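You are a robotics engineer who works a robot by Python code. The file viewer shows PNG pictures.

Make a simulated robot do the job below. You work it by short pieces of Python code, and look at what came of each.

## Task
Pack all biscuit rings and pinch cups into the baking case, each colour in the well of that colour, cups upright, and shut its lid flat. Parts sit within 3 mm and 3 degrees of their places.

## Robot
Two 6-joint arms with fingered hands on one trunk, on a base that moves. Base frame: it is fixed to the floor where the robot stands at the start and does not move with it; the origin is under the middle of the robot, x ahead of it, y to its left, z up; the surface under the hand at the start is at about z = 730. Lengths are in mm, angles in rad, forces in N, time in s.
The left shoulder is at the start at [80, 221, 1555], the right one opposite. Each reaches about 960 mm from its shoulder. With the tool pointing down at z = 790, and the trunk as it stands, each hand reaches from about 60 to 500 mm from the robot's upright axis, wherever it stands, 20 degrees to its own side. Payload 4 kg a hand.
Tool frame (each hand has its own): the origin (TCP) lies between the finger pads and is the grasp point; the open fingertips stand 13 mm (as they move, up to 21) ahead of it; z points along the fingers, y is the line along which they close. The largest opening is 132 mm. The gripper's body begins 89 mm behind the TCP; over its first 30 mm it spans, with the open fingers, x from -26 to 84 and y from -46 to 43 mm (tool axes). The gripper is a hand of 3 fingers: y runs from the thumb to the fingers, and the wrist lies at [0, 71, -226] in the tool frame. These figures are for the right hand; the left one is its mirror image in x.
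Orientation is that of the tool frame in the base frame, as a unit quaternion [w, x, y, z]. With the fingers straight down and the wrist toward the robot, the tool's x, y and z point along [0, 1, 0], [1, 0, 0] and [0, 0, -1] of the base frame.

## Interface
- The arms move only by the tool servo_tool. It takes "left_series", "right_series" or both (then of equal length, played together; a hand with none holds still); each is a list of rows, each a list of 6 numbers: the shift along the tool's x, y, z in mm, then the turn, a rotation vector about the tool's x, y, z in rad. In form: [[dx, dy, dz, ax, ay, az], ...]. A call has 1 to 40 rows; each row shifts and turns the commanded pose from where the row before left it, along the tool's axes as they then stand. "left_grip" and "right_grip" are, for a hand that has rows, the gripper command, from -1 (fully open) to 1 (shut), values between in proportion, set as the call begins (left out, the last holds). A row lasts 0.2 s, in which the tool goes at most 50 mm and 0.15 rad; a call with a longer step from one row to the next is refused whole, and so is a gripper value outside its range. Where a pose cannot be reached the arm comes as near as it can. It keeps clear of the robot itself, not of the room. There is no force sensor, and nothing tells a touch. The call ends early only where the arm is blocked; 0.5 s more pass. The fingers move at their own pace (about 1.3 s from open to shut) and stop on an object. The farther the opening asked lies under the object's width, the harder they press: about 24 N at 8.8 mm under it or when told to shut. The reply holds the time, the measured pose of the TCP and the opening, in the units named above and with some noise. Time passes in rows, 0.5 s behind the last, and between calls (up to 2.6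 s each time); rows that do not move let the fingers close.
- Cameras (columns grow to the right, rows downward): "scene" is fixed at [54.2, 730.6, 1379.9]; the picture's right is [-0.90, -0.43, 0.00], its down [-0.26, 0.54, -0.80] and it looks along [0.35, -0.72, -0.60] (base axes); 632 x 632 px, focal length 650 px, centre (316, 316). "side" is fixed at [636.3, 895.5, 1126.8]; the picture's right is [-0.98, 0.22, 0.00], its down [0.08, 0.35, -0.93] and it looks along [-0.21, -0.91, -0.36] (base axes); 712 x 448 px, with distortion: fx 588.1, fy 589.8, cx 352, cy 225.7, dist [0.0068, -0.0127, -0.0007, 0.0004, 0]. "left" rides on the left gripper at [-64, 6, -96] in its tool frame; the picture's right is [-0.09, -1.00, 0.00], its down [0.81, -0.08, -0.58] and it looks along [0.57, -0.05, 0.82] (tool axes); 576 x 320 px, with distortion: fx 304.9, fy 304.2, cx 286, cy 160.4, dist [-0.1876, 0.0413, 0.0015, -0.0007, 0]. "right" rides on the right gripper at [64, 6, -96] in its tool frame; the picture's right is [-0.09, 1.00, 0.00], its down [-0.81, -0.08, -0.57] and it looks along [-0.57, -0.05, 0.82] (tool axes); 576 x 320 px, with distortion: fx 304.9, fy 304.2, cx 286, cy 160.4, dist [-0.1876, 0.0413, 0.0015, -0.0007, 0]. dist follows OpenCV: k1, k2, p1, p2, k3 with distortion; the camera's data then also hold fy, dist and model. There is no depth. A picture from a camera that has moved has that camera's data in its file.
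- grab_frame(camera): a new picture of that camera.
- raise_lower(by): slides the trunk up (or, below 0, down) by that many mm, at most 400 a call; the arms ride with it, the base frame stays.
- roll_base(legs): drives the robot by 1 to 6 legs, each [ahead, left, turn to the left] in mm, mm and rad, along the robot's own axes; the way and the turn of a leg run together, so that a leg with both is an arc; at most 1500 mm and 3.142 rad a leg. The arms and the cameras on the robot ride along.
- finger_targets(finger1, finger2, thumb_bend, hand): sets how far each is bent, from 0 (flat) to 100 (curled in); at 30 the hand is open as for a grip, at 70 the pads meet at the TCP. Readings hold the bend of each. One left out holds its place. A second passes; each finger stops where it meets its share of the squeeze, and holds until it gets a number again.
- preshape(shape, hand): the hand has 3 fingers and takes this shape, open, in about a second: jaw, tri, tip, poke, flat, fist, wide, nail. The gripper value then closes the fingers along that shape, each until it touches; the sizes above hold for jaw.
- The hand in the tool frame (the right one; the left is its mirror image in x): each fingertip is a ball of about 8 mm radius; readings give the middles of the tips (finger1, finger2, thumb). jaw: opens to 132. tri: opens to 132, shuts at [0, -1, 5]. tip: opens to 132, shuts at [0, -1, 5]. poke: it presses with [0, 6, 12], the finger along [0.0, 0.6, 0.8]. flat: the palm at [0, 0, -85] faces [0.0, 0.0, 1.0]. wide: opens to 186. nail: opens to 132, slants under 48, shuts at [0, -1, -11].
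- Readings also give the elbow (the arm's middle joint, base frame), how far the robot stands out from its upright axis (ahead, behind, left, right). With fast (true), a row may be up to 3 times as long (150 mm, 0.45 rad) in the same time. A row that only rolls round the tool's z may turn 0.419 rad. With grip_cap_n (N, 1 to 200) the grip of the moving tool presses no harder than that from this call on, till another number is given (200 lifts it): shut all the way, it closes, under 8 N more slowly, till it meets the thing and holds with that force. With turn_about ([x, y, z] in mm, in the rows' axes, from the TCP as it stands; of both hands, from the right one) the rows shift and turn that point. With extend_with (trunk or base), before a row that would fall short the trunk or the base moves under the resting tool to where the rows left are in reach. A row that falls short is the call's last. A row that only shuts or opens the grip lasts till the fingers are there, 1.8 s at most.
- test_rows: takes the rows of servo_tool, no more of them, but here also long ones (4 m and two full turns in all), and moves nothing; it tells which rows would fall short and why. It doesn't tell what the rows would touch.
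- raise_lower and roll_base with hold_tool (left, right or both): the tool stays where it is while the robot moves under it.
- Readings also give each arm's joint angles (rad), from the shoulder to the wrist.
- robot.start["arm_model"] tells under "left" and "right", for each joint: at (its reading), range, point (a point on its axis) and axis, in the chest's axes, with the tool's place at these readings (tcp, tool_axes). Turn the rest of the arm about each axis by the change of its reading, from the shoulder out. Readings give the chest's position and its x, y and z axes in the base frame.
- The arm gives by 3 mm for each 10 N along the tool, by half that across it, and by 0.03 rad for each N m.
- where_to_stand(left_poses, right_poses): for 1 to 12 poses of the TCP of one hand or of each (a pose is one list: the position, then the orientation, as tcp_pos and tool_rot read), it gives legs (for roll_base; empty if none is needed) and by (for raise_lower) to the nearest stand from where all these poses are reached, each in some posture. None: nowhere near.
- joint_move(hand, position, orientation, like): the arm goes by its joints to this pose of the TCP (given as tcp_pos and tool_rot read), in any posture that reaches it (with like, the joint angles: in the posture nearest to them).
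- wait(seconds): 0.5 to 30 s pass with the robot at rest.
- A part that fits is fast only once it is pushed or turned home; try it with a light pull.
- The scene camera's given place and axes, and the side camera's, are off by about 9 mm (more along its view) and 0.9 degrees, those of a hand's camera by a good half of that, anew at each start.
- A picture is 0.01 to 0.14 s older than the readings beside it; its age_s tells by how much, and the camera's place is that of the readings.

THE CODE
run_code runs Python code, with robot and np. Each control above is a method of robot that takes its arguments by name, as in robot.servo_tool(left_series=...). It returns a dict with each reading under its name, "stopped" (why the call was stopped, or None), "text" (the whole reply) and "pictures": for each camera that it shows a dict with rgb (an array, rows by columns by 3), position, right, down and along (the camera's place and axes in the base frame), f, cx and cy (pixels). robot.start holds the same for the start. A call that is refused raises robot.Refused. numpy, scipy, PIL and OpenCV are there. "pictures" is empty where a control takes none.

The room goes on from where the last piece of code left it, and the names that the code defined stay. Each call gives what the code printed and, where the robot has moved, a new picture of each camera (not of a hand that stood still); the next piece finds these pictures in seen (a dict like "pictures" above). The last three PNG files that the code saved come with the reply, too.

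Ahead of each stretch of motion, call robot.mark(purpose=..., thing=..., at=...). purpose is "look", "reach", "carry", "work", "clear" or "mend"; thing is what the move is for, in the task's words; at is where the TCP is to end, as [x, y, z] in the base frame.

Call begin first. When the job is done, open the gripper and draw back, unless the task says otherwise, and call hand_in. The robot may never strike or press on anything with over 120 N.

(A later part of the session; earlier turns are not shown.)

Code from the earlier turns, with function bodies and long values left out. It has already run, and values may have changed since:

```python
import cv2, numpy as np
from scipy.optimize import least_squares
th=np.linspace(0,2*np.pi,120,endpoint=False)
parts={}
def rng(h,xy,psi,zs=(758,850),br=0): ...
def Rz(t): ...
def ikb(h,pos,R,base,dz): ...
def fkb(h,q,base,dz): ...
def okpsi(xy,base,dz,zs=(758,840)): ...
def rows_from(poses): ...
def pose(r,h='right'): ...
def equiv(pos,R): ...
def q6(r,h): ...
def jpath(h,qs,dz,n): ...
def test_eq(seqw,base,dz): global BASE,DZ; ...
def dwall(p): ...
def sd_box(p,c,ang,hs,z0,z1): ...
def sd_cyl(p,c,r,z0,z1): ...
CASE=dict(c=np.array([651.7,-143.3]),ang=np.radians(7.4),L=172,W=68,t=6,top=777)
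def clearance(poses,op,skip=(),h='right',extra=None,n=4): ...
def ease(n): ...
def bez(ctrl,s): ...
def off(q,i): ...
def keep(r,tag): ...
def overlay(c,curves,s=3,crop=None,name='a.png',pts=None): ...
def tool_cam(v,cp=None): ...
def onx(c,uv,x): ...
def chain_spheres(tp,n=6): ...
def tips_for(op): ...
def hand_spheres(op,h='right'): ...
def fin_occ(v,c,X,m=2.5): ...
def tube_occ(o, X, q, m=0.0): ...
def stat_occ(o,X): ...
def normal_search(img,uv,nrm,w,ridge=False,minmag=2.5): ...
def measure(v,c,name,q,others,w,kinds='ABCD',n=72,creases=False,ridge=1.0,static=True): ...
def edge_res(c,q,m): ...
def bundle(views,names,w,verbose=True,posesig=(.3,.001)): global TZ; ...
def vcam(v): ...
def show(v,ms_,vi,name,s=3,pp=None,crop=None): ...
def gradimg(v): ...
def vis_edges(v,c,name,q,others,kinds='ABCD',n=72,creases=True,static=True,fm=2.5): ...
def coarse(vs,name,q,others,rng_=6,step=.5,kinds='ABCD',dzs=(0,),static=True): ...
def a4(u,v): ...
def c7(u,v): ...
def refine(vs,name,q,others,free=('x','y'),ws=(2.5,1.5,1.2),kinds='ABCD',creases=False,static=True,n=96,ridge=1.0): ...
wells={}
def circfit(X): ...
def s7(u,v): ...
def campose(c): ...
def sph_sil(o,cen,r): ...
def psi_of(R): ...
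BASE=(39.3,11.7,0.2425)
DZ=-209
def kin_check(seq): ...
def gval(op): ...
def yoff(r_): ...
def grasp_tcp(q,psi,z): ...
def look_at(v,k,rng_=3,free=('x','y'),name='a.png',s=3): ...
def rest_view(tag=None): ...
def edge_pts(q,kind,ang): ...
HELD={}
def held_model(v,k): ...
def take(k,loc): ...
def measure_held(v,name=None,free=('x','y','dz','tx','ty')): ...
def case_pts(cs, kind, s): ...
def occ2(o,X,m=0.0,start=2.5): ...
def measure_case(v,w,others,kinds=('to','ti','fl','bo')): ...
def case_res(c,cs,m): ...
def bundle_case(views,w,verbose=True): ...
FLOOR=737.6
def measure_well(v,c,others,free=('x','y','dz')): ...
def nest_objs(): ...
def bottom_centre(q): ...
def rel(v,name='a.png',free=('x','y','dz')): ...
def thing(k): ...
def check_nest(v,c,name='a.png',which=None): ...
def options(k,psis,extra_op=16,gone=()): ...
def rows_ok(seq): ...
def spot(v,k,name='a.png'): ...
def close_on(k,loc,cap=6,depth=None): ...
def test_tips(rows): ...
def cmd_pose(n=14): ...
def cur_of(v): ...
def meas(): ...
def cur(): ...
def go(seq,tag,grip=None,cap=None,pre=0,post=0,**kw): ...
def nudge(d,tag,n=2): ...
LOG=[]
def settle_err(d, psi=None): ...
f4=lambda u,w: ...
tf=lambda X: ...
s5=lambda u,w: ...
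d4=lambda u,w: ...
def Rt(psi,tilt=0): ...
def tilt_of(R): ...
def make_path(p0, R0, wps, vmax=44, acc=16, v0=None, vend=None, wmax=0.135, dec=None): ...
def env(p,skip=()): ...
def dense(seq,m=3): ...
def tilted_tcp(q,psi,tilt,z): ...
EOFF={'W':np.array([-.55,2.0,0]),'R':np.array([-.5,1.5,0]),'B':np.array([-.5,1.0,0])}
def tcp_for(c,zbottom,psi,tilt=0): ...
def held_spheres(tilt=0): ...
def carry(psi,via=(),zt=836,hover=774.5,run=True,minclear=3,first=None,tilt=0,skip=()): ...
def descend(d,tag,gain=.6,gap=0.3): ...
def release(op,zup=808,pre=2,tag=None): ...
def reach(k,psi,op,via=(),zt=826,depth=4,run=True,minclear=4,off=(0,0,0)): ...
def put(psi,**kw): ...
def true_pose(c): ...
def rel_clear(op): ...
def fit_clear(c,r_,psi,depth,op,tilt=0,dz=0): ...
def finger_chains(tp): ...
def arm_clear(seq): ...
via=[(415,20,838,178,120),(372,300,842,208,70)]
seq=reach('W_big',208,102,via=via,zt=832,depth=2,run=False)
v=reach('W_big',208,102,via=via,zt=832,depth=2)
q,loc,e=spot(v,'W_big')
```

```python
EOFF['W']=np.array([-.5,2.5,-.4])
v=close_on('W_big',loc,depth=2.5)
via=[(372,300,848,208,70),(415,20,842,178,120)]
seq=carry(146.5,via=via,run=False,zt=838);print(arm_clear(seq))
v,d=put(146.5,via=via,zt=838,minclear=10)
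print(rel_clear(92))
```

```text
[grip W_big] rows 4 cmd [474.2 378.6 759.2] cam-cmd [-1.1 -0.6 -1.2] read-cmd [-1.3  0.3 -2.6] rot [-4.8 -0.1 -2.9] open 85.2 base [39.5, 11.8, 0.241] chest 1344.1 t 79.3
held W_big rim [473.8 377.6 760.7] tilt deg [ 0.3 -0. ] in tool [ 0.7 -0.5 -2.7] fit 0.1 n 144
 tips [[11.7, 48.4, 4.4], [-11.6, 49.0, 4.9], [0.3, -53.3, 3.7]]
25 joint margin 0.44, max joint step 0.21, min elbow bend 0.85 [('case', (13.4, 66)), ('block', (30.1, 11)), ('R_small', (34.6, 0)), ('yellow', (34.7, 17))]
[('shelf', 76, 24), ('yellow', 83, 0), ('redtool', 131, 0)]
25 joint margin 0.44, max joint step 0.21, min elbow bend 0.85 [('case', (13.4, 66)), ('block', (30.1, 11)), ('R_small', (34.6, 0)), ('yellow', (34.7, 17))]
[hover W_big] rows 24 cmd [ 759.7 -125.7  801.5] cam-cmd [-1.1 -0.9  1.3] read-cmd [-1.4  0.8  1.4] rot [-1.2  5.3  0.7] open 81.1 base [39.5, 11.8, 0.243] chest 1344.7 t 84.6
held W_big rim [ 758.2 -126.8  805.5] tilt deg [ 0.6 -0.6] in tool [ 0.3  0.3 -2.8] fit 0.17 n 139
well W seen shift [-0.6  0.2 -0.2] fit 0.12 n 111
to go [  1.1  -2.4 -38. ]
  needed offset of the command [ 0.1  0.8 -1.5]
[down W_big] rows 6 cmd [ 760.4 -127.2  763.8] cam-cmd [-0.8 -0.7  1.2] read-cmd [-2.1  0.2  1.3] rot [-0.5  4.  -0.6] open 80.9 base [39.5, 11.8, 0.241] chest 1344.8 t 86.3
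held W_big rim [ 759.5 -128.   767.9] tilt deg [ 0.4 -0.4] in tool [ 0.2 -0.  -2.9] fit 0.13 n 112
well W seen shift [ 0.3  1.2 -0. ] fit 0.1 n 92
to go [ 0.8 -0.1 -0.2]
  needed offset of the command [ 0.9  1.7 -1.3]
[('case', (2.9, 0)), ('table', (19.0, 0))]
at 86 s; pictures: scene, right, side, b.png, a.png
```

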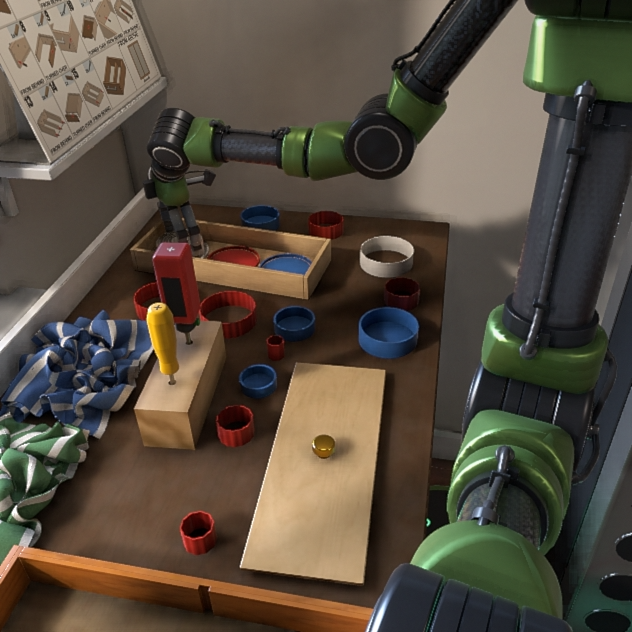

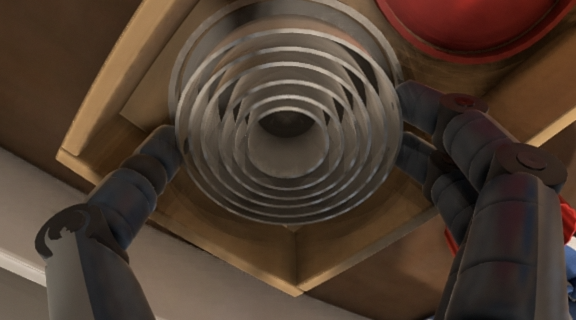

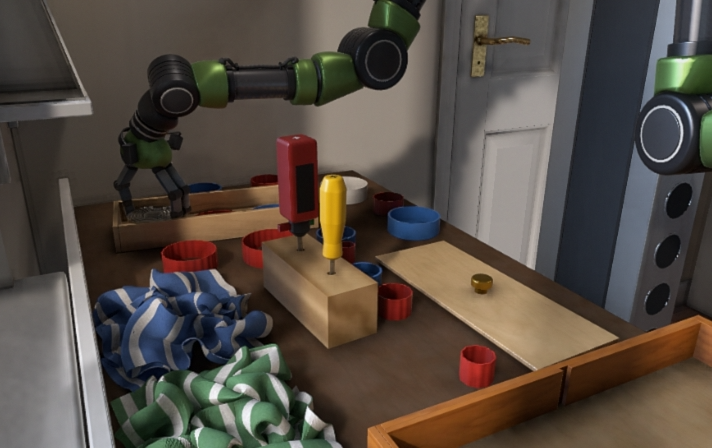

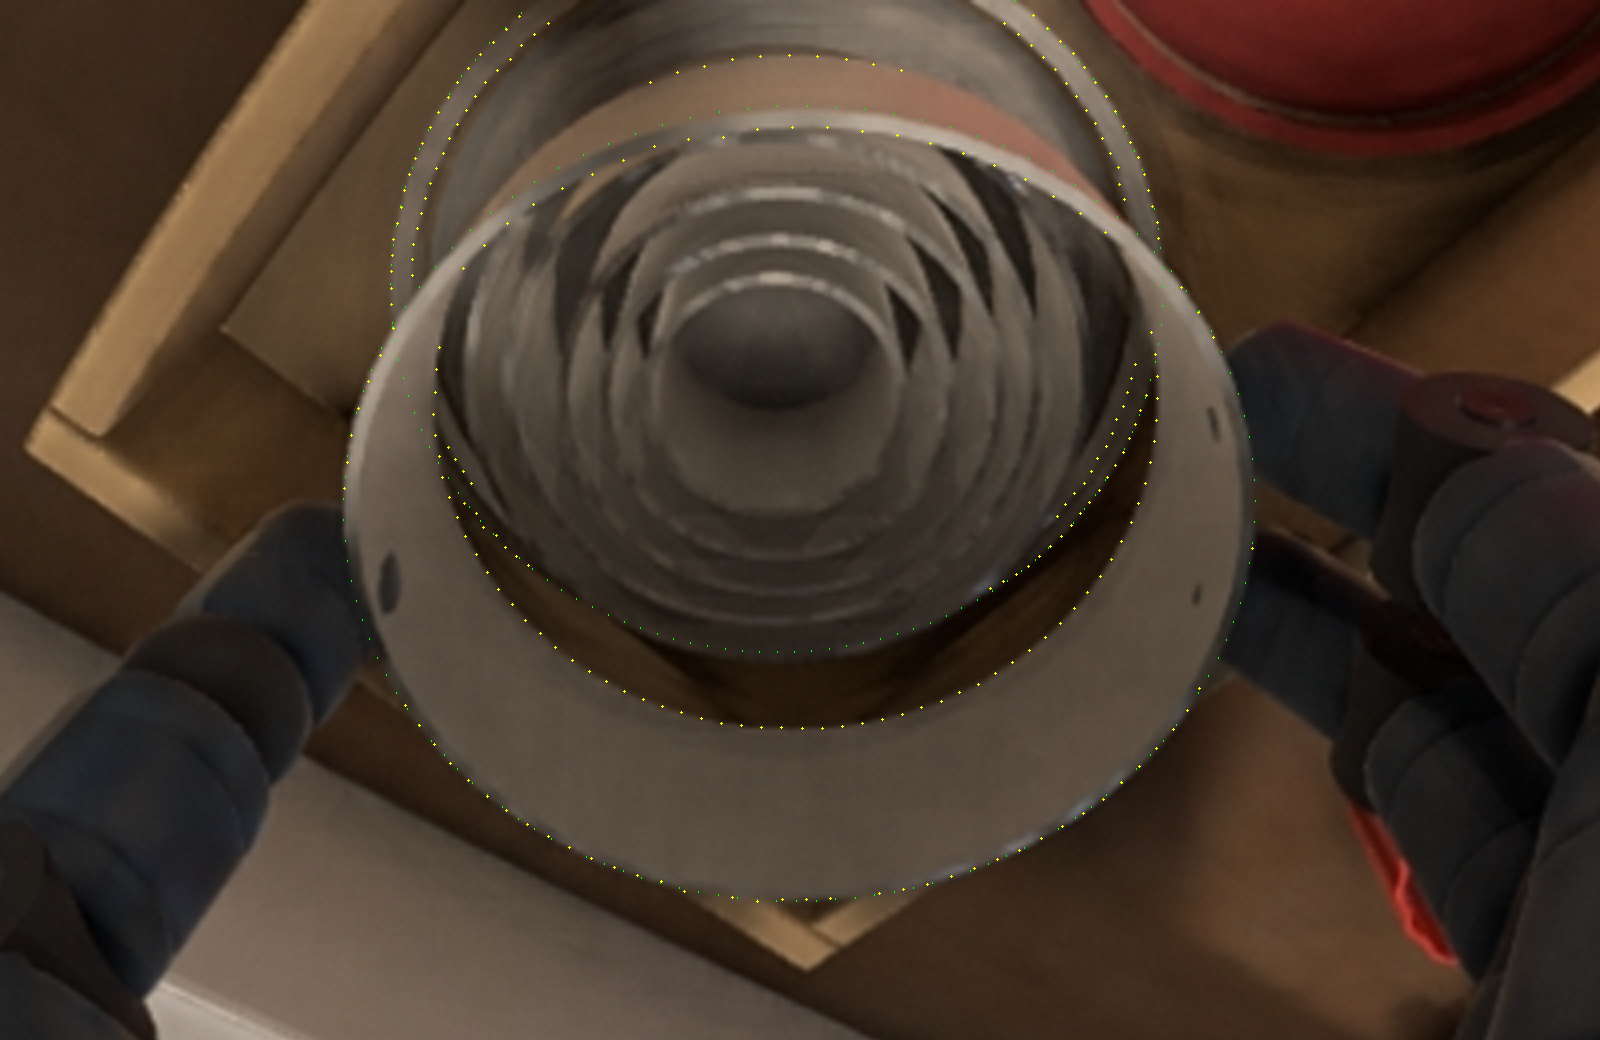

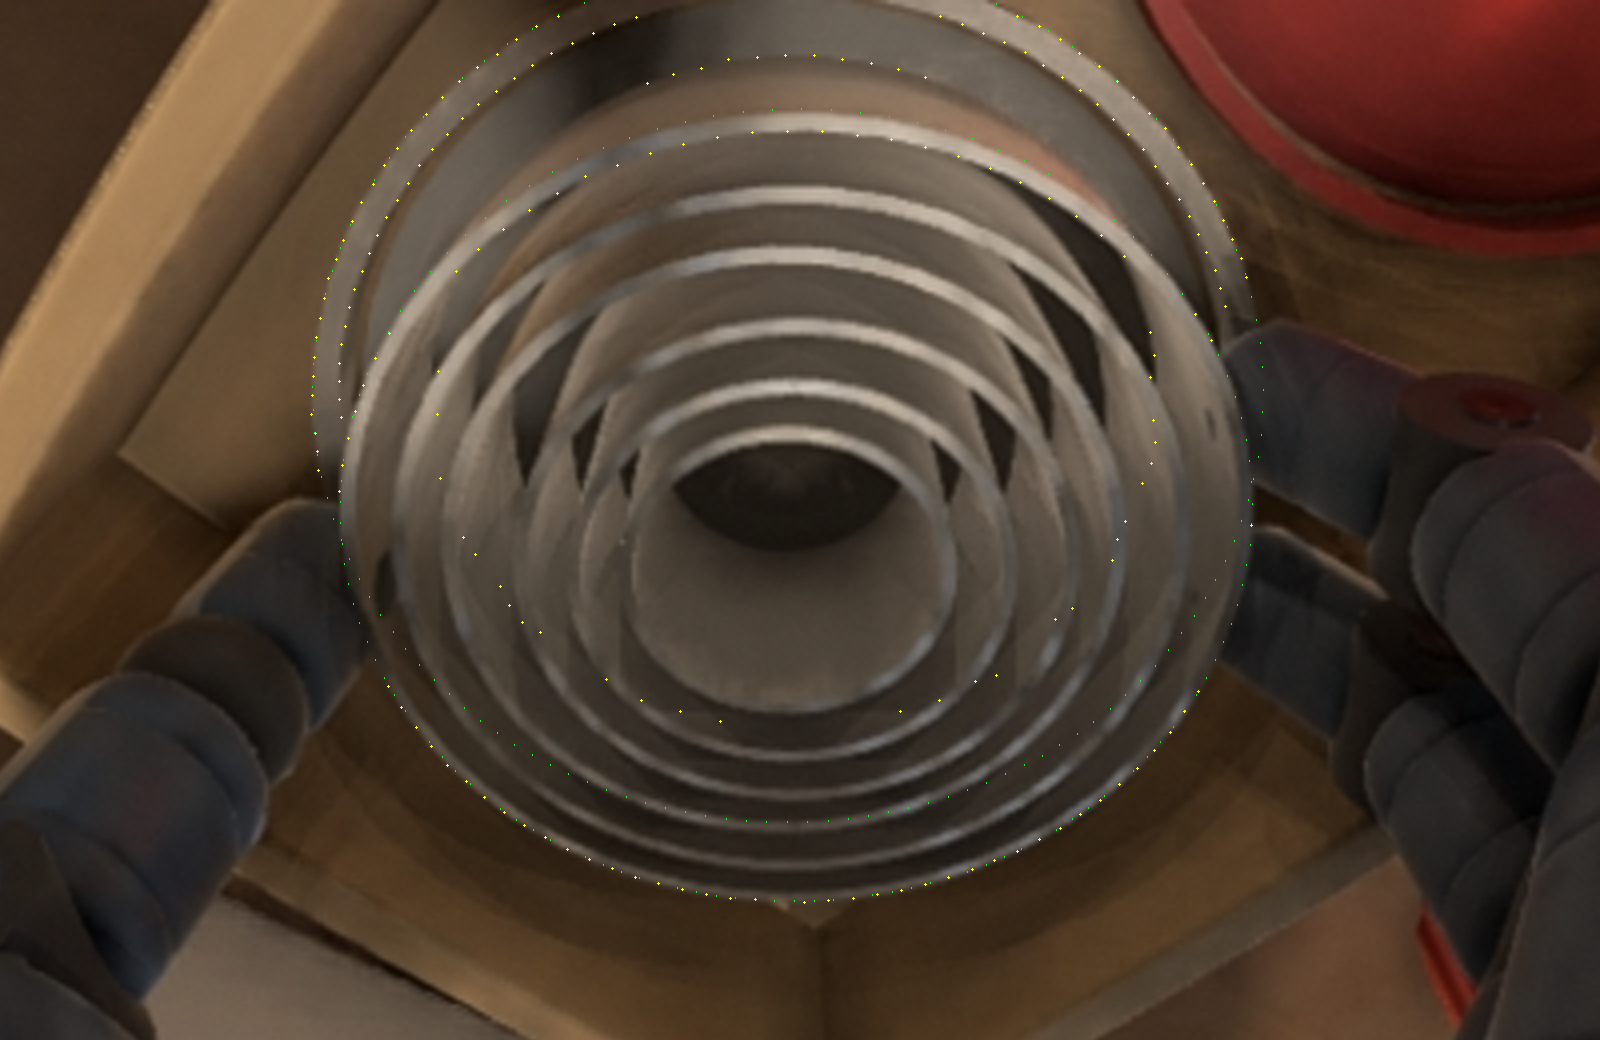

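```python
v=release(90.5)
check_nest(v,'W',name='b.png',which=[4,5])
options('W_big2',(70,80,90))
for psi in(80,88):
    try: seq=reach('W_big2',psi,114,depth=1.5,run=False,zt=828);print(arm_clear(seq))
    except RuntimeError as ex: print(psi,ex)
```

```text
[left W_big] rows 6 cmd [ 760.4 -127.2  808. ] cam-cmd [ 0.2 -2.   1.3] read-cmd [-0.3 -0.4  1.4] rot [-0.2  4.7 -0.3] open 90.3 base [39.5, 11.8, 0.241] chest 1344.7 t 88.7
well W seen shift [-0.1  1.   0.4] fit 0.13 n 97
  W_farleft off centre [-0.2 -0.1] fit 0.21 | z free: off [-0.3 -0.1  0.1] 0.22
  W_big off centre [-0.9  0.1] fit 0.37 | z free: off [-1.1 -0.1  0.6] 0.22
W_big2 70 joint margin 0.00, max joint step 0.07, min elbow bend 2.05 [('table', (10.8, 0)), ('R_dark', (49.0, 0)), ('case', (52.8, 0)), ('B_big', (119.2, 0))]
W_big2 80 joint margin 0.11, max joint step 0.07, min elbow bend 2.07 [('table', (10.8, 0)), ('R_dark', (38.4, 0)), ('case', (62.6, 0)), ('B_big', (112.4, 0))]
W_big2 90 joint margin 0.23, max joint step 0.07, min elbow bend 2.10 [('table', (10.8, 0)), ('R_dark', (29.3, 0)), ('case', (73.2, 0)), ('B_big', (108.0, 0))]
15 joint margin 0.13, max joint step 0.14, min elbow bend 1.26 [('table', (13.3, 42)), ('case', (17.0, 0)), ('R_dark', (38.7, 42)), ('shelf', (47.9, 0))]
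[('shelf', 77, 0), ('case', 169, 14), ('table', 173, 6)]
15 joint margin 0.22, max joint step 0.14, min elbow bend 1.26 [('table', (13.3, 42)), ('case', (17.0, 0)), ('R_dark', (31.3, 42)), ('shelf', (47.9, 0))]
88 right hand would fall short: row 12, 13, 14 (row 12: the arm would meet the robot's body; short by 13.0 mm and 0.0 rad; the last pose is in reach with the trunk moved by -50.0 mm; with extend_with the robot looks for a place from which the rows are in reach)
at 89 s; pictures: scene, right, side, b.png
```

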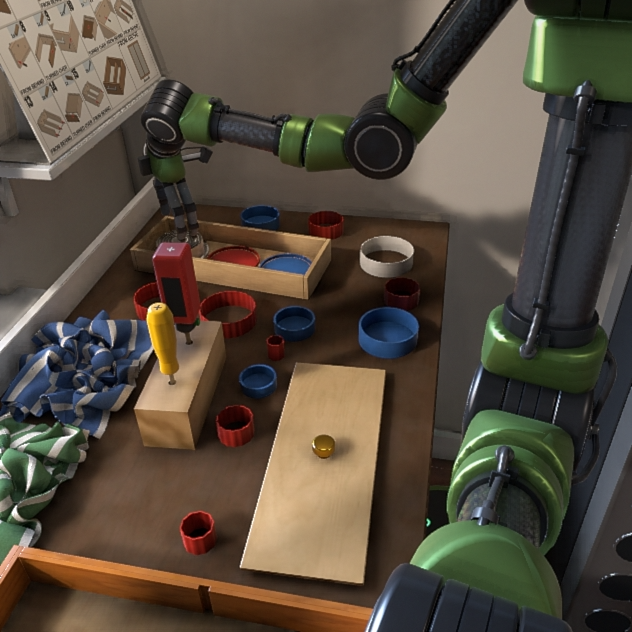

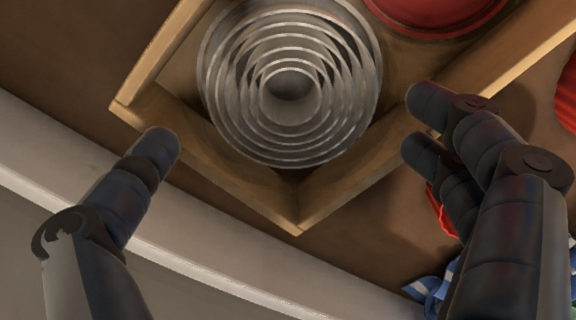

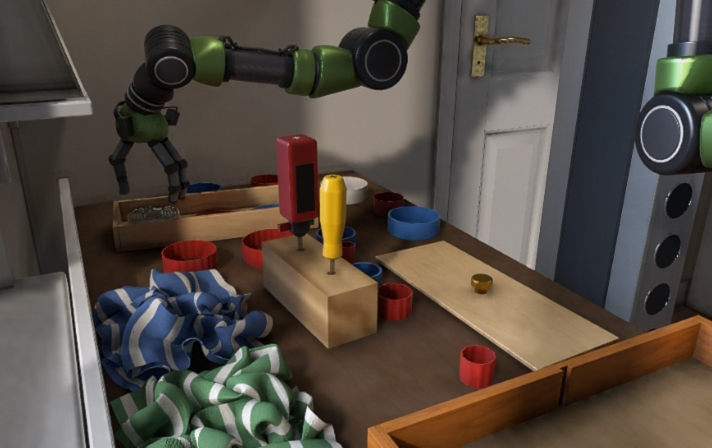

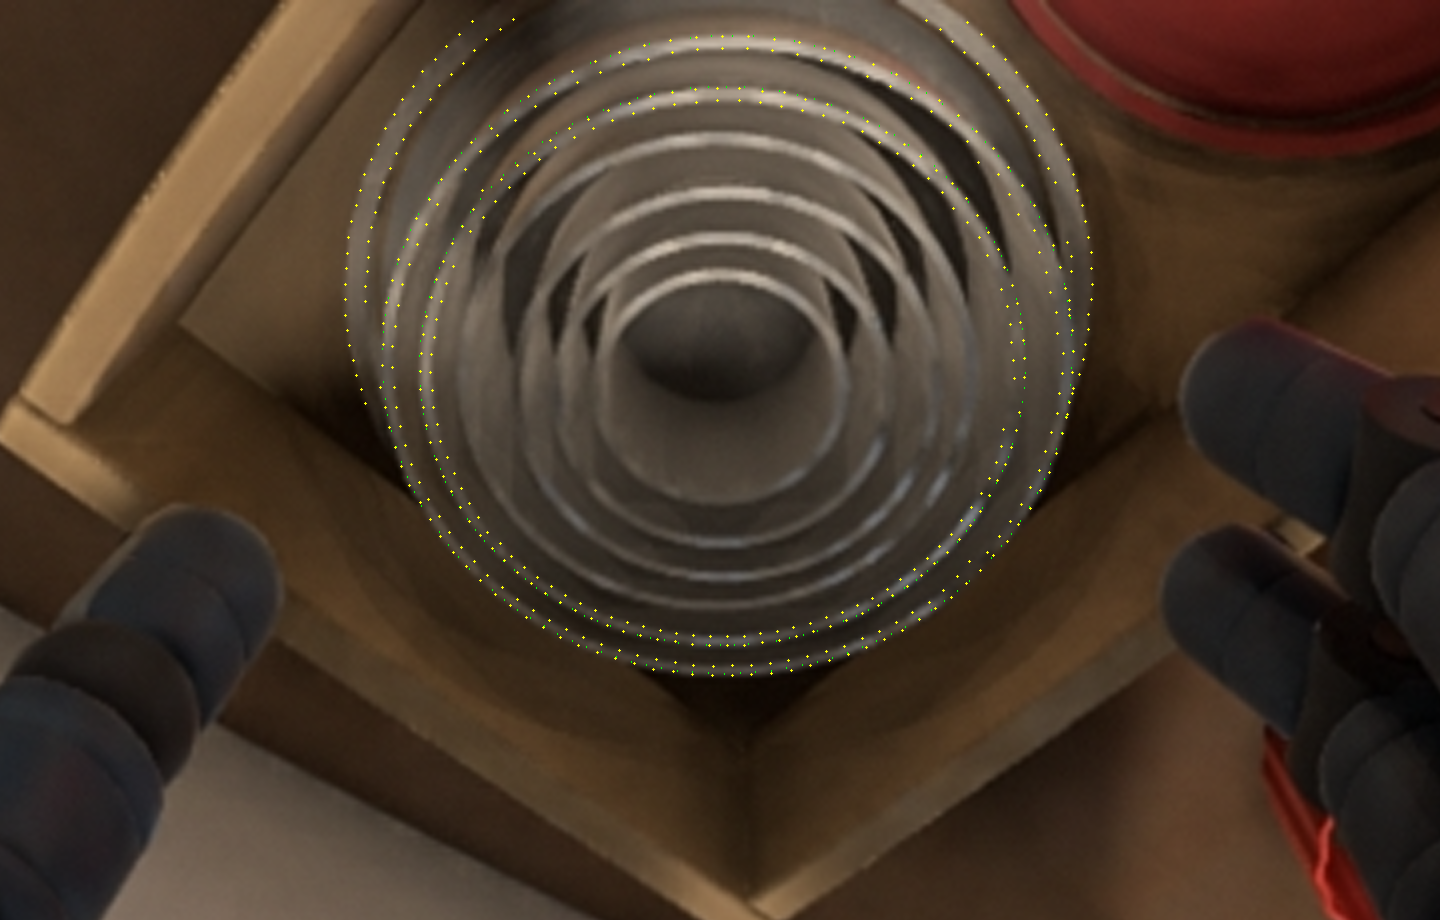

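```python
v=reach('W_big2',79,114,depth=1.5,zt=824)
q,loc,e=spot(v,'W_big2')
```

```text
15 joint margin 0.13, max joint step 0.13, min elbow bend 1.26 [('table', (13.3, 42)), ('case', (17.0, 0)), ('R_dark', (39.7, 42)), ('R_far', (46.1, 22))]
[at W_big2] rows 14 cmd [ 389.  -263.4  758.5] cam-cmd [-3.6  0.2  2.3] read-cmd [-2.8  1.   2.7] rot [-1.2  0.7 -0.4] open 113.7 base [39.5, 11.8, 0.241] chest 1345.3 t 92.0
W_big2 seen shift [ 0.2  0.3 -0. ] fit 0.22 n 157 rim centre in tool [-3.4  0.7  0.8]
at 92 s; pictures: scene, right, side, a.png
```

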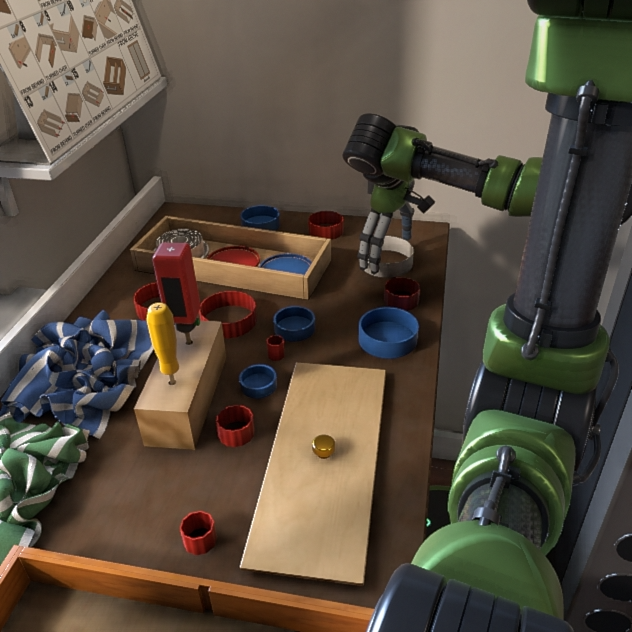

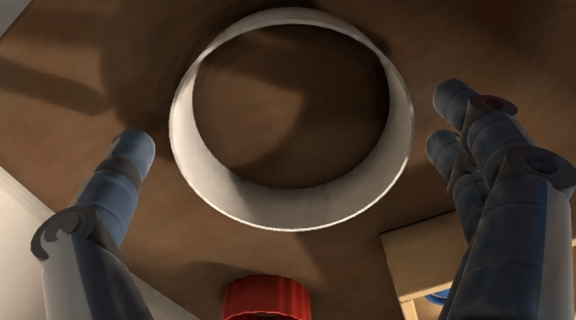

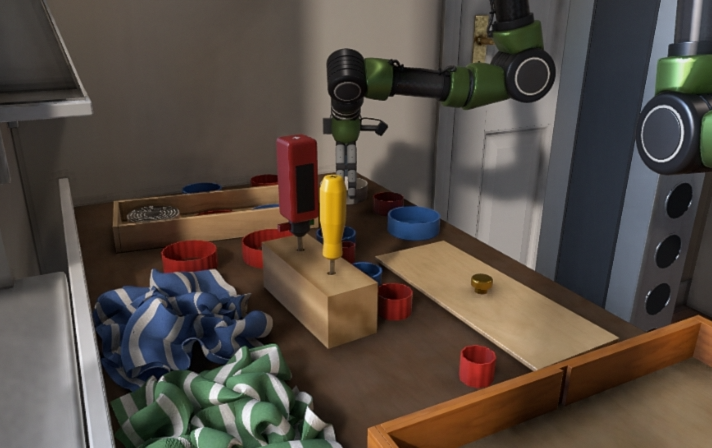

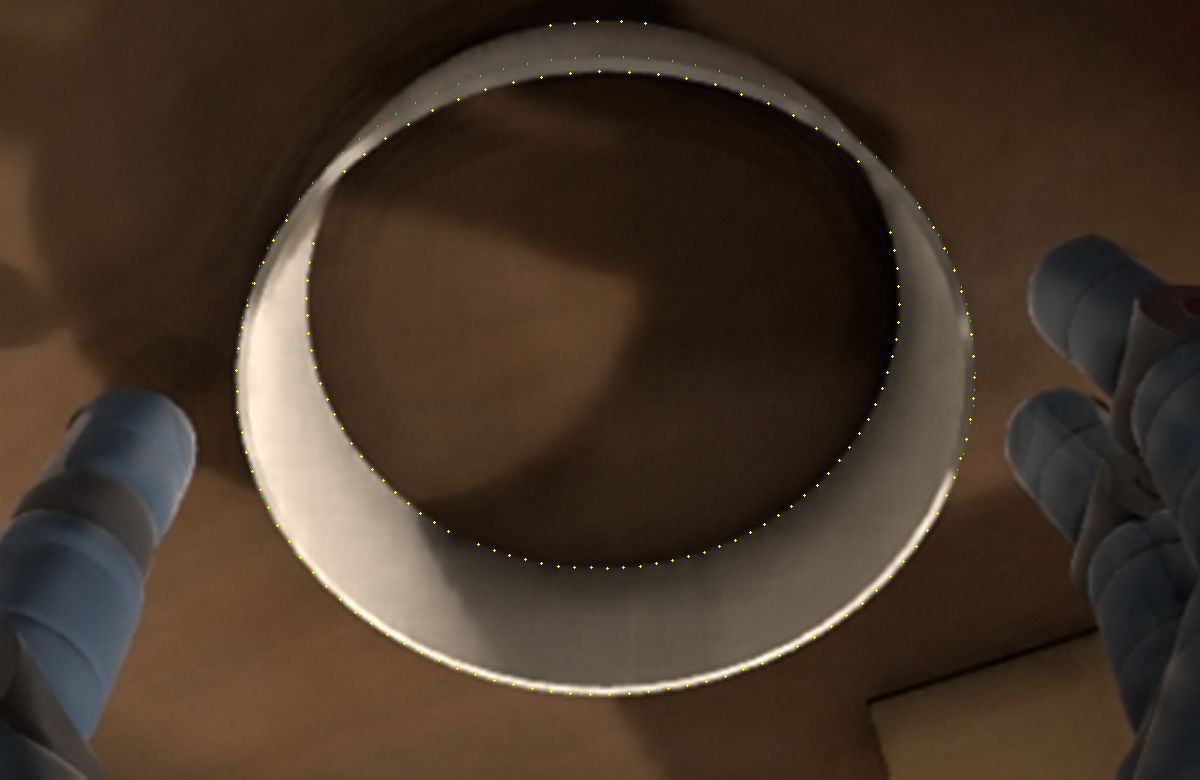

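```python
p,R=cur();dd=R@(np.array([loc[0]-.1,loc[1]-.4,loc[2]+2.0])*.7)
v=nudge(dd,'centre on W_big2',1)
q,loc,e=spot(v,'W_big2',None)
def close_on(k,loc,cap=6,depth=None,post=4):
    p,R=cur();d=np.array([loc[0]-.1,loc[1]-yoff(parts[k]['r'])-.4,0 if depth is None else loc[2]+depth])*.8
    if np.linalg.norm(d)<1.0: d*=0
    v=go([(p,R),(p+R@d,R)],'grip '+k,grip=1,cap=cap,post=post)
    q=parts[k];loc2=np.array(loc)-d;take(k,loc2);qh,m_=measure_held(v)
    tp=np.array(v['r']['right_fingertips']);print(' tips',tp.tolist())
    if v['r']['right_opening']<2*q['r']-11 or v['r']['right_opening']>2*q['r']+1: raise RuntimeError('odd grip')
    return v
v=close_on('W_big2',loc,depth=2)
EOFF['W']=np.array([-.3,2.5,-.6])
v=carry(146.5,zt=834)
d,qh,qw=rel(v);settle_err(d)
```

```text
[centre on W_big2] rows 1 cmd [ 391.4 -263.6  756.5] cam-cmd [-2.8  0.6  2.4] read-cmd [-2.   0.2  1.5] rot [-0.8  1.3 -0.9] open 113.7 base [39.4, 11.8, 0.241] chest 1345.3 t 92.6
W_big2 seen shift [0.6 0.8 1.3] fit 0.22 n 155 rim centre in tool [-0.6  0.6 -2.4]
[grip W_big2] rows 5 cmd [ 391.4 -263.6  756.5] cam-cmd [-2.3  0.4  2.4] read-cmd [-1.5  0.1  1.6] rot [-0.6 -0.1 -1. ] open 93.5 base [39.5, 11.8, 0.241] chest 1345.4 t 95.1
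held W_big2 rim [ 389.5 -262.3  761.2] tilt deg [-0.2 -0.3] in tool [-0.2  1.  -2.2] fit 0.14 n 136
 tips [[11.6, 54.0, 4.9], [-12.4, 55.6, 5.2], [0.7, -55.3, 4.3]]
17 joint margin 0.11, max joint step 0.12, min elbow bend 1.24 [('case', (7.6, 42)), ('table', (30.1, 0)), ('shelf', (44.6, 34)), ('R_dark', (47.4, 0))]
[hover W_big2] rows 16 cmd [ 760.7 -127.4  801.8] cam-cmd [-1.2 -0.1  0.5] read-cmd [-0.8  1.   1.5] rot [-3.8 -0.7 -2.8] open 93.5 base [39.5, 11.8, 0.241] chest 1345.0 t 99.5
held W_big2 rim [ 758.8 -126.6  804. ] tilt deg [-0.  -0.4] in tool [-0.3  1.1 -1.7] fit 0.22 n 136
well W seen shift [0.2 2.1 0.2] fit 0.14 n 56
to go [  1.4  -0.5 -36.2]
  needed offset of the command [ 1.1  2.1 -0.4]
at 99 s; pictures: scene, right, side, a.png
```

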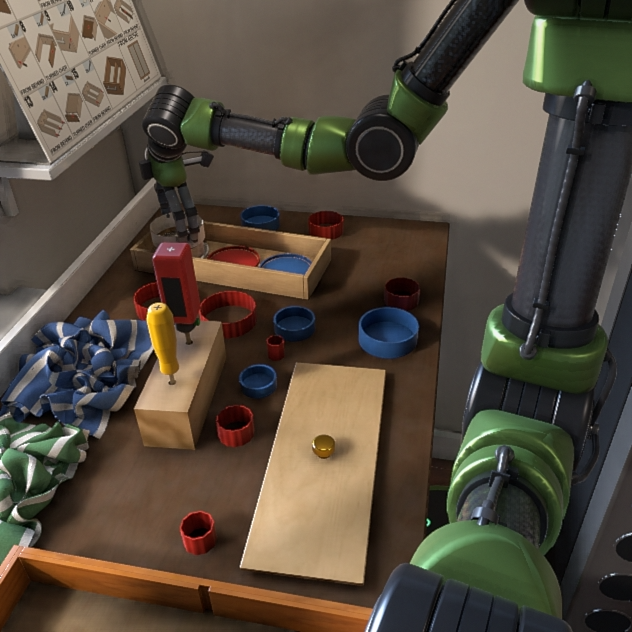

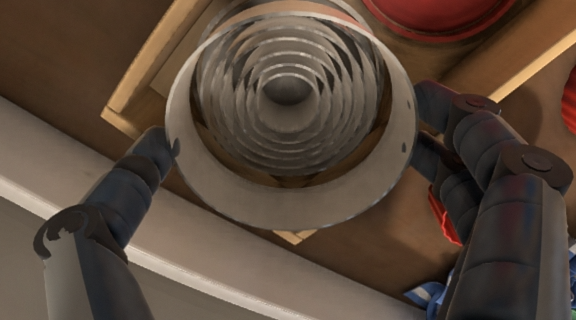

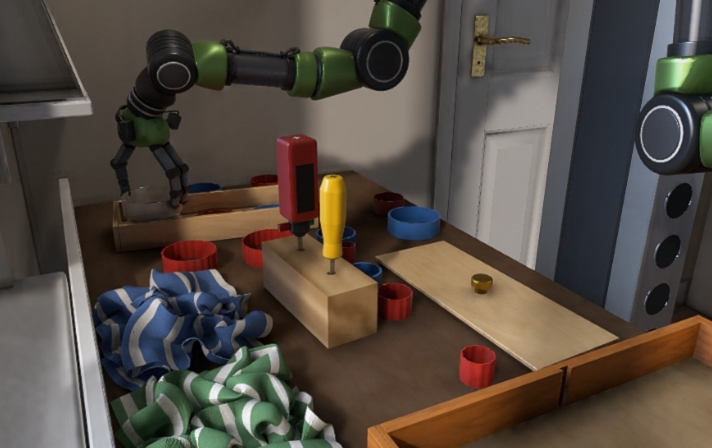

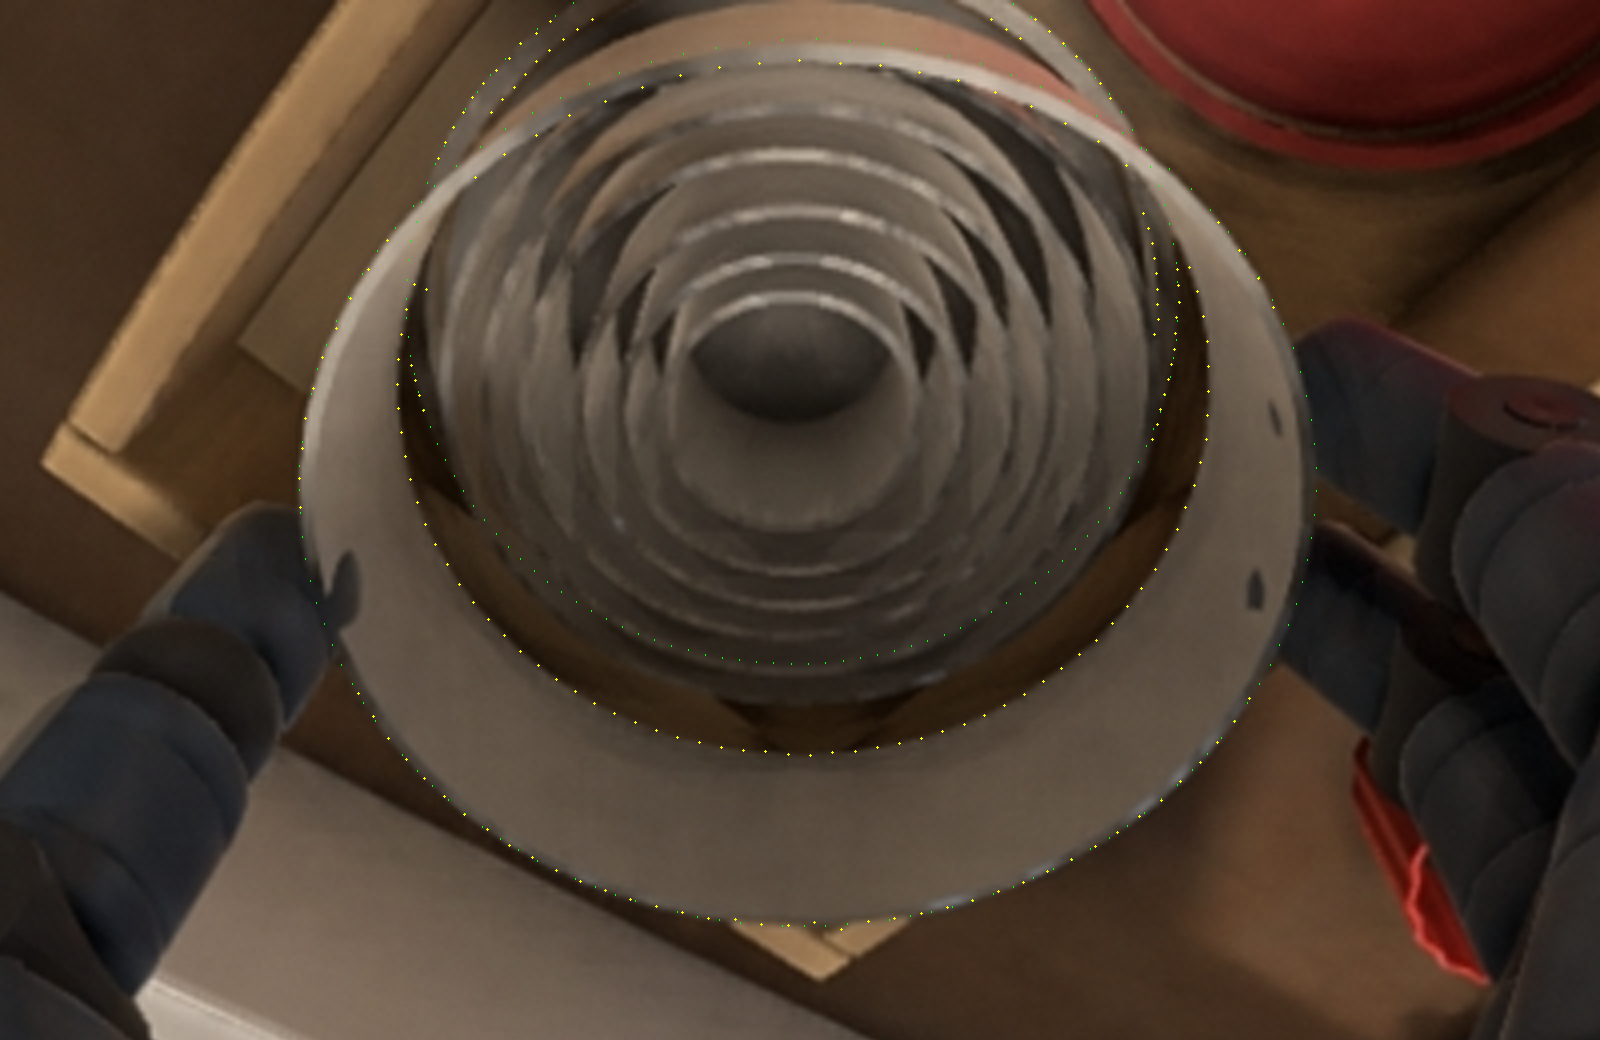

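```python
def scene_shift(v,qh,c,init=None):
    # shift of case + wells + nested parts together, as this picture sees them
    objs=dict(nest_objs());objs.update({'well'+k:wells[k] for k in wells});cam=vcam(v)
    S_=lambda q,s:dict(q,x=q['x']+s[0],y=q['y']+s[1],z=q['z']+s[2],zb=q['zb']+s[2])
    sh=np.array(init,float);C0=dict(CASE)
    Cs=lambda s:dict(C0,c=C0['c']+s[:2],top=C0['top']+s[2],floor=C0['floor']+s[2],zb=C0['zb']+s[2])
    for w in(2,1.3,1.1):
        ms=[];so={k:S_(q,sh) for k,q in objs.items()}
        if qh is not None: so['held']=qh
        for k in objs:
            if k[0]=='R' or (k=='wellB' and not WELLB_OK): continue
            ms+=measure(v,cam,k,so[k],so,w,kinds='AB',creases=True,n=96)
        CASE.update(Cs(sh))
        try: ms+=measure_case(v,w,list(so.values()),kinds=('to','ti'))
        finally: CASE.update(C0)
        f=lambda s:np.concatenate([case_res(cam,Cs(s),m) if m['name']=='case' else edge_res(cam,S_(objs[m['name']],s),m) for m in ms])
        s=least_squares(f,sh,loss='cauchy',f_scale=.5);sh=s.x
    print('scene shift',sh.round(1),'fit',np.median(np.abs(s.fun)).round(2),'n',len(s.fun));return sh,ms
WELLB_OK=False
def rel2(v,name='a.png'):
    d,qh,qw=rel(v,None);c=HELD['k'][0];w=wells[c]
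    sh,ms=scene_shift(v,qh,c,[qw['x']-w['x'],qw['y']-w['y'],qw['z']-w['z']])
    d2=np.array([w['x'],w['y'],FLOOR])+sh-bottom_centre(qh);print('to go (all edges)',d2.round(1))
    if name: overlay(vcam(v),[edge_pts(qh,'A',th),edge_pts(qh,'C',th)],s=4,crop=(90,0,490,260),name=name,pts=np.vstack([m['uv'] for m in ms]))
    return d2,qh,qw
d,qh,qw=rel2(v,'b.png')
v=descend(d,'above rim W_big2',gain=.8,gap=9)
d,qh,qw=rel2(v);settle_err(d)
```

```text
held W_big2 rim [ 758.8 -126.6  804. ] tilt deg [-0.  -0.4] in tool [-0.3  1.1 -1.7] fit 0.22 n 136
well W seen shift [0.2 2.1 0.2] fit 0.14 n 56
to go [  1.4  -0.5 -36.2]
scene shift [0.  1.9 0.6] fit 0.31 n 1156
to go (all edges) [  1.3  -0.7 -35.8]
[above rim W_big2] rows 5 cmd [ 761.7 -127.9  775. ] cam-cmd [-2.3 -0.5  0.4] read-cmd [-2.5 -0.2 -0.5] rot [-4.9  1.1 -3.6] open 93.5 base [39.5, 11.8, 0.241] chest 1345.0 t 100.8
held W_big2 rim [ 758.8 -127.5  776.9] tilt deg [ 0.  -0.3] in tool [-0.3  1.1 -1.6] fit 0.17 n 117
well W seen shift [-1.3  1.3 -0.3] fit 0.11 n 47
to go [-0.  -0.4 -9.6]
scene shift [-1.4  1.2  0. ] fit 0.3 n 1291
to go (all edges) [-0.1 -0.4 -9.2]
  needed offset of the command [ 0.7  1.7 -0.3]
at 101 s; pictures: scene, right, side, b.png, a.png
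```

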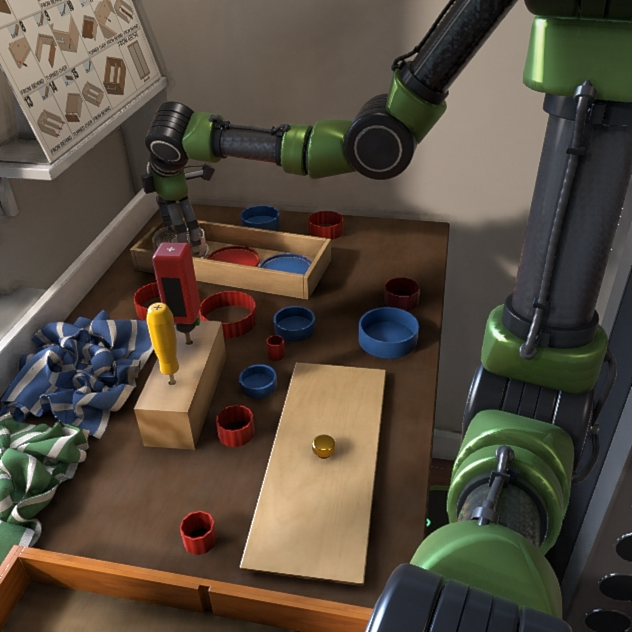

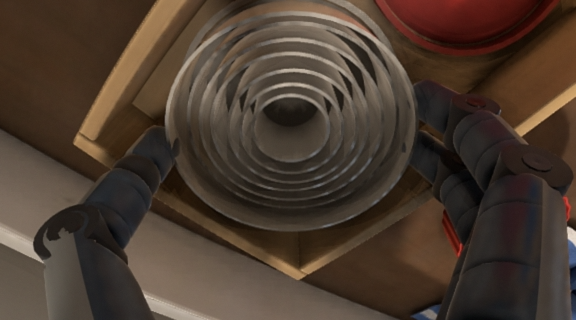

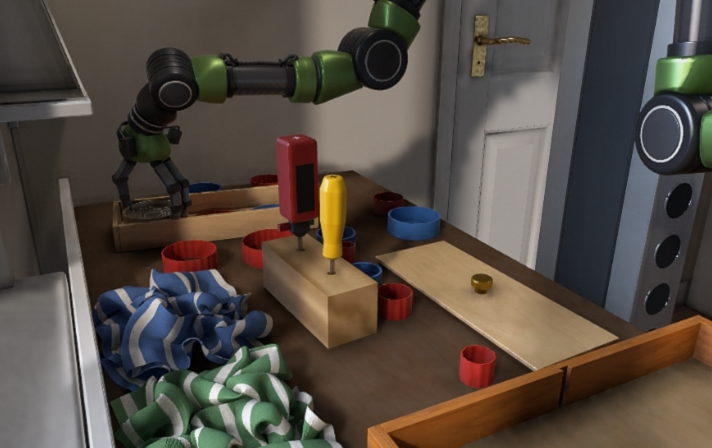

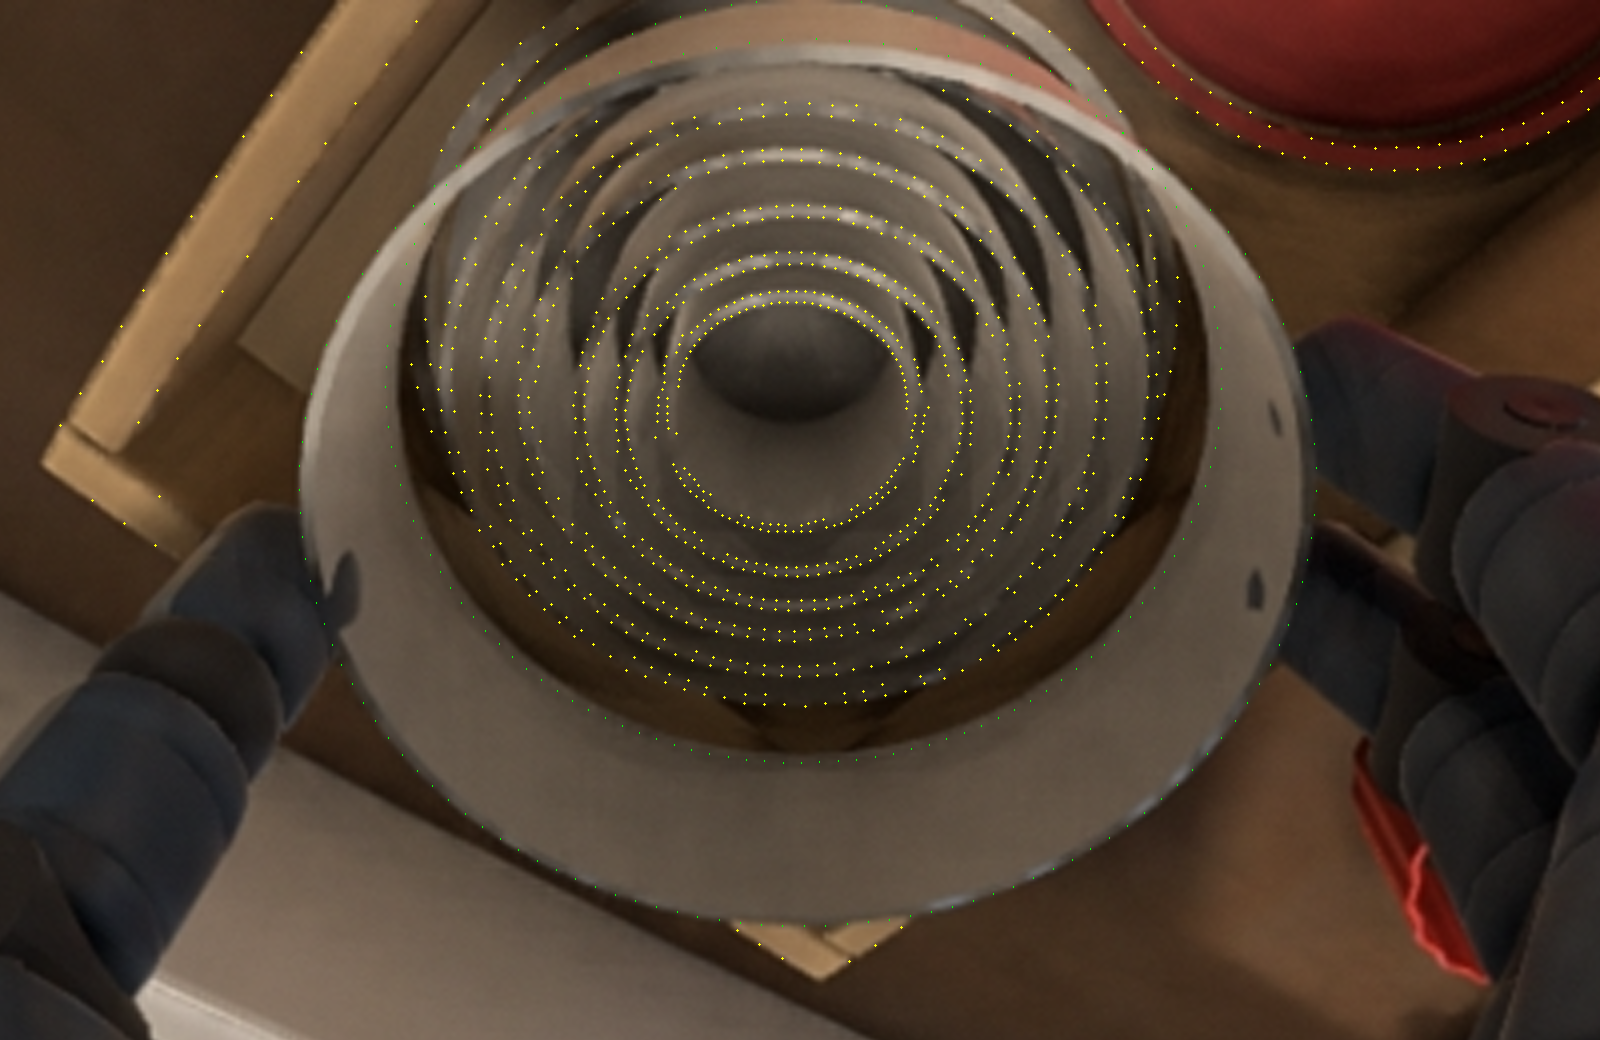

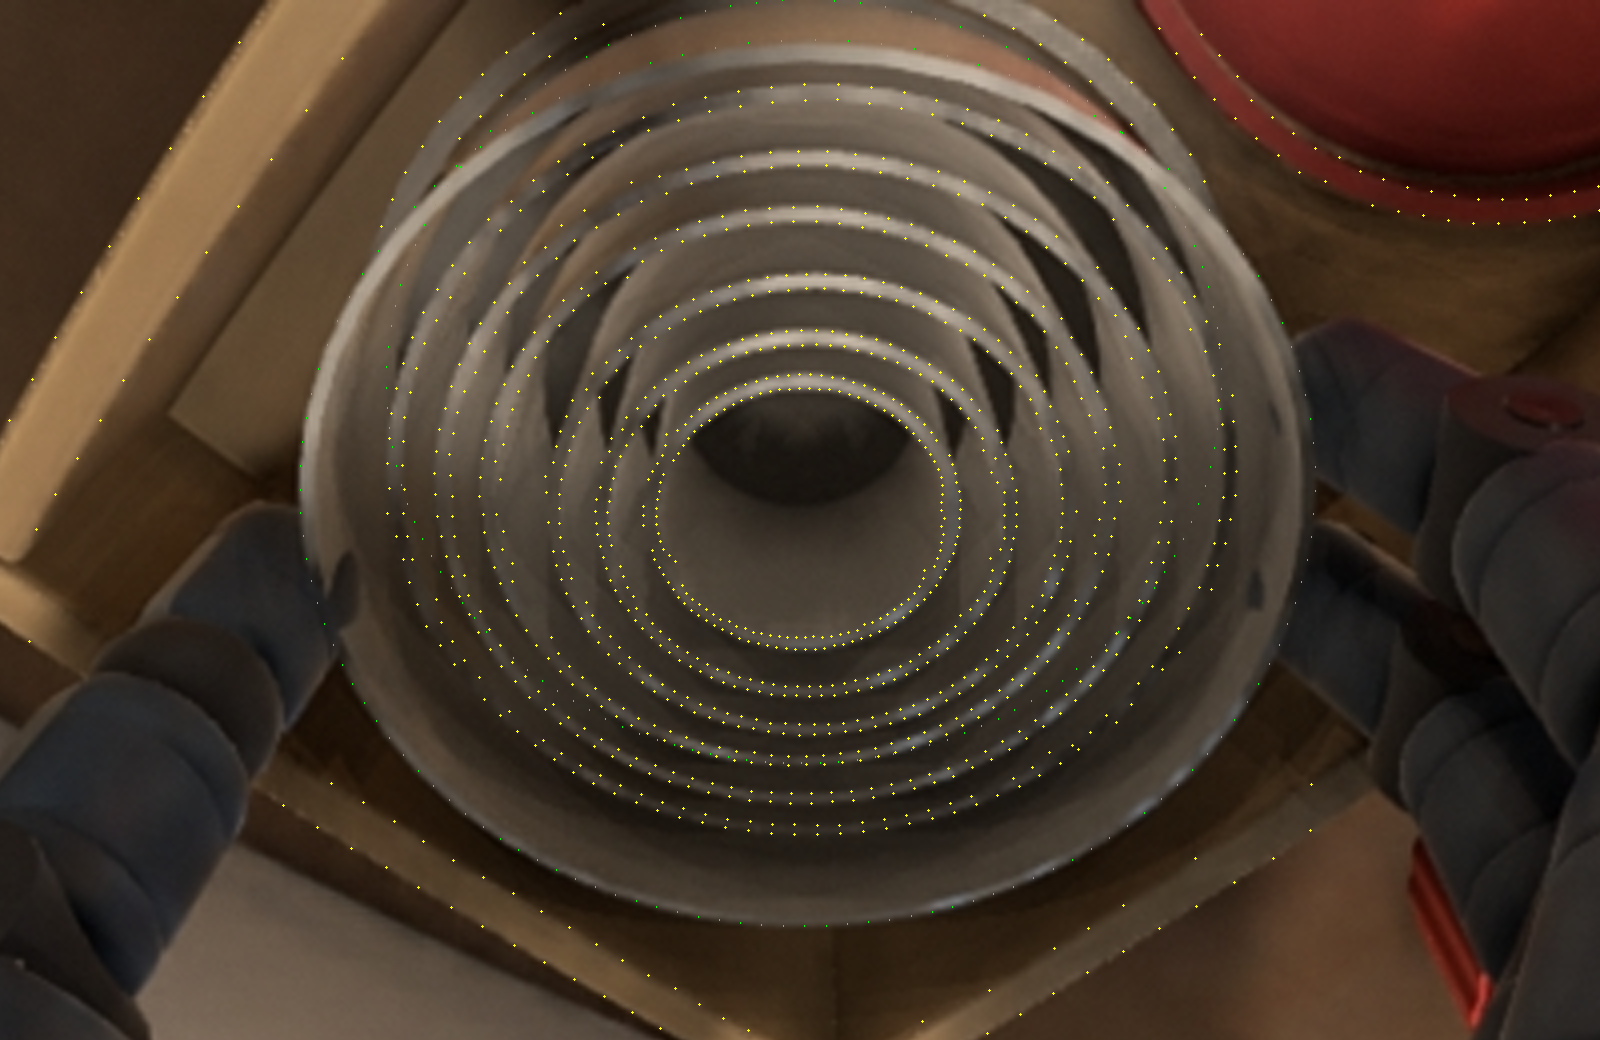

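```python
v=nudge([d[0]*.5,d[1]*.5,d[2]+.2],'down W_big2',3)
d,qh,qw=rel2(v);settle_err(d)
p,R=cur();print([(op,clearance([(p-LOG[-1][1],R)],op,n=1)) for op in(94,100,102)])
```

```text
[down W_big2] rows 3 cmd [ 761.7 -128.1  766. ] cam-cmd [-2.5 -0.3  1.1] read-cmd [-2.  -0.2  0.7] rot [-3.1 -0.6 -2.3] open 93.5 base [39.5, 11.8, 0.241] chest 1345.0 t 101.7
held W_big2 rim [ 758.5 -127.5  768.5] tilt deg [ 0.4 -0.6] in tool [-0.4  1.  -1.4] fit 0.18 n 113
well W seen shift [-1.5  1.7 -0.2] fit 0.13 n 49
to go [-0.  -0.1 -0.9]
scene shift [-1.5  1.6  0.4] fit 0.32 n 1285
to go (all edges) [-0.1 -0.2 -0.4]
  needed offset of the command [ 0.7  1.6 -0.7]
[(94, [('case', (2.5, 0))]), (100, [('case', (1.0, 0))]), (102, [('case', (0.6, 0))])]
at 102 s; pictures: scene, right, side, a.png
```

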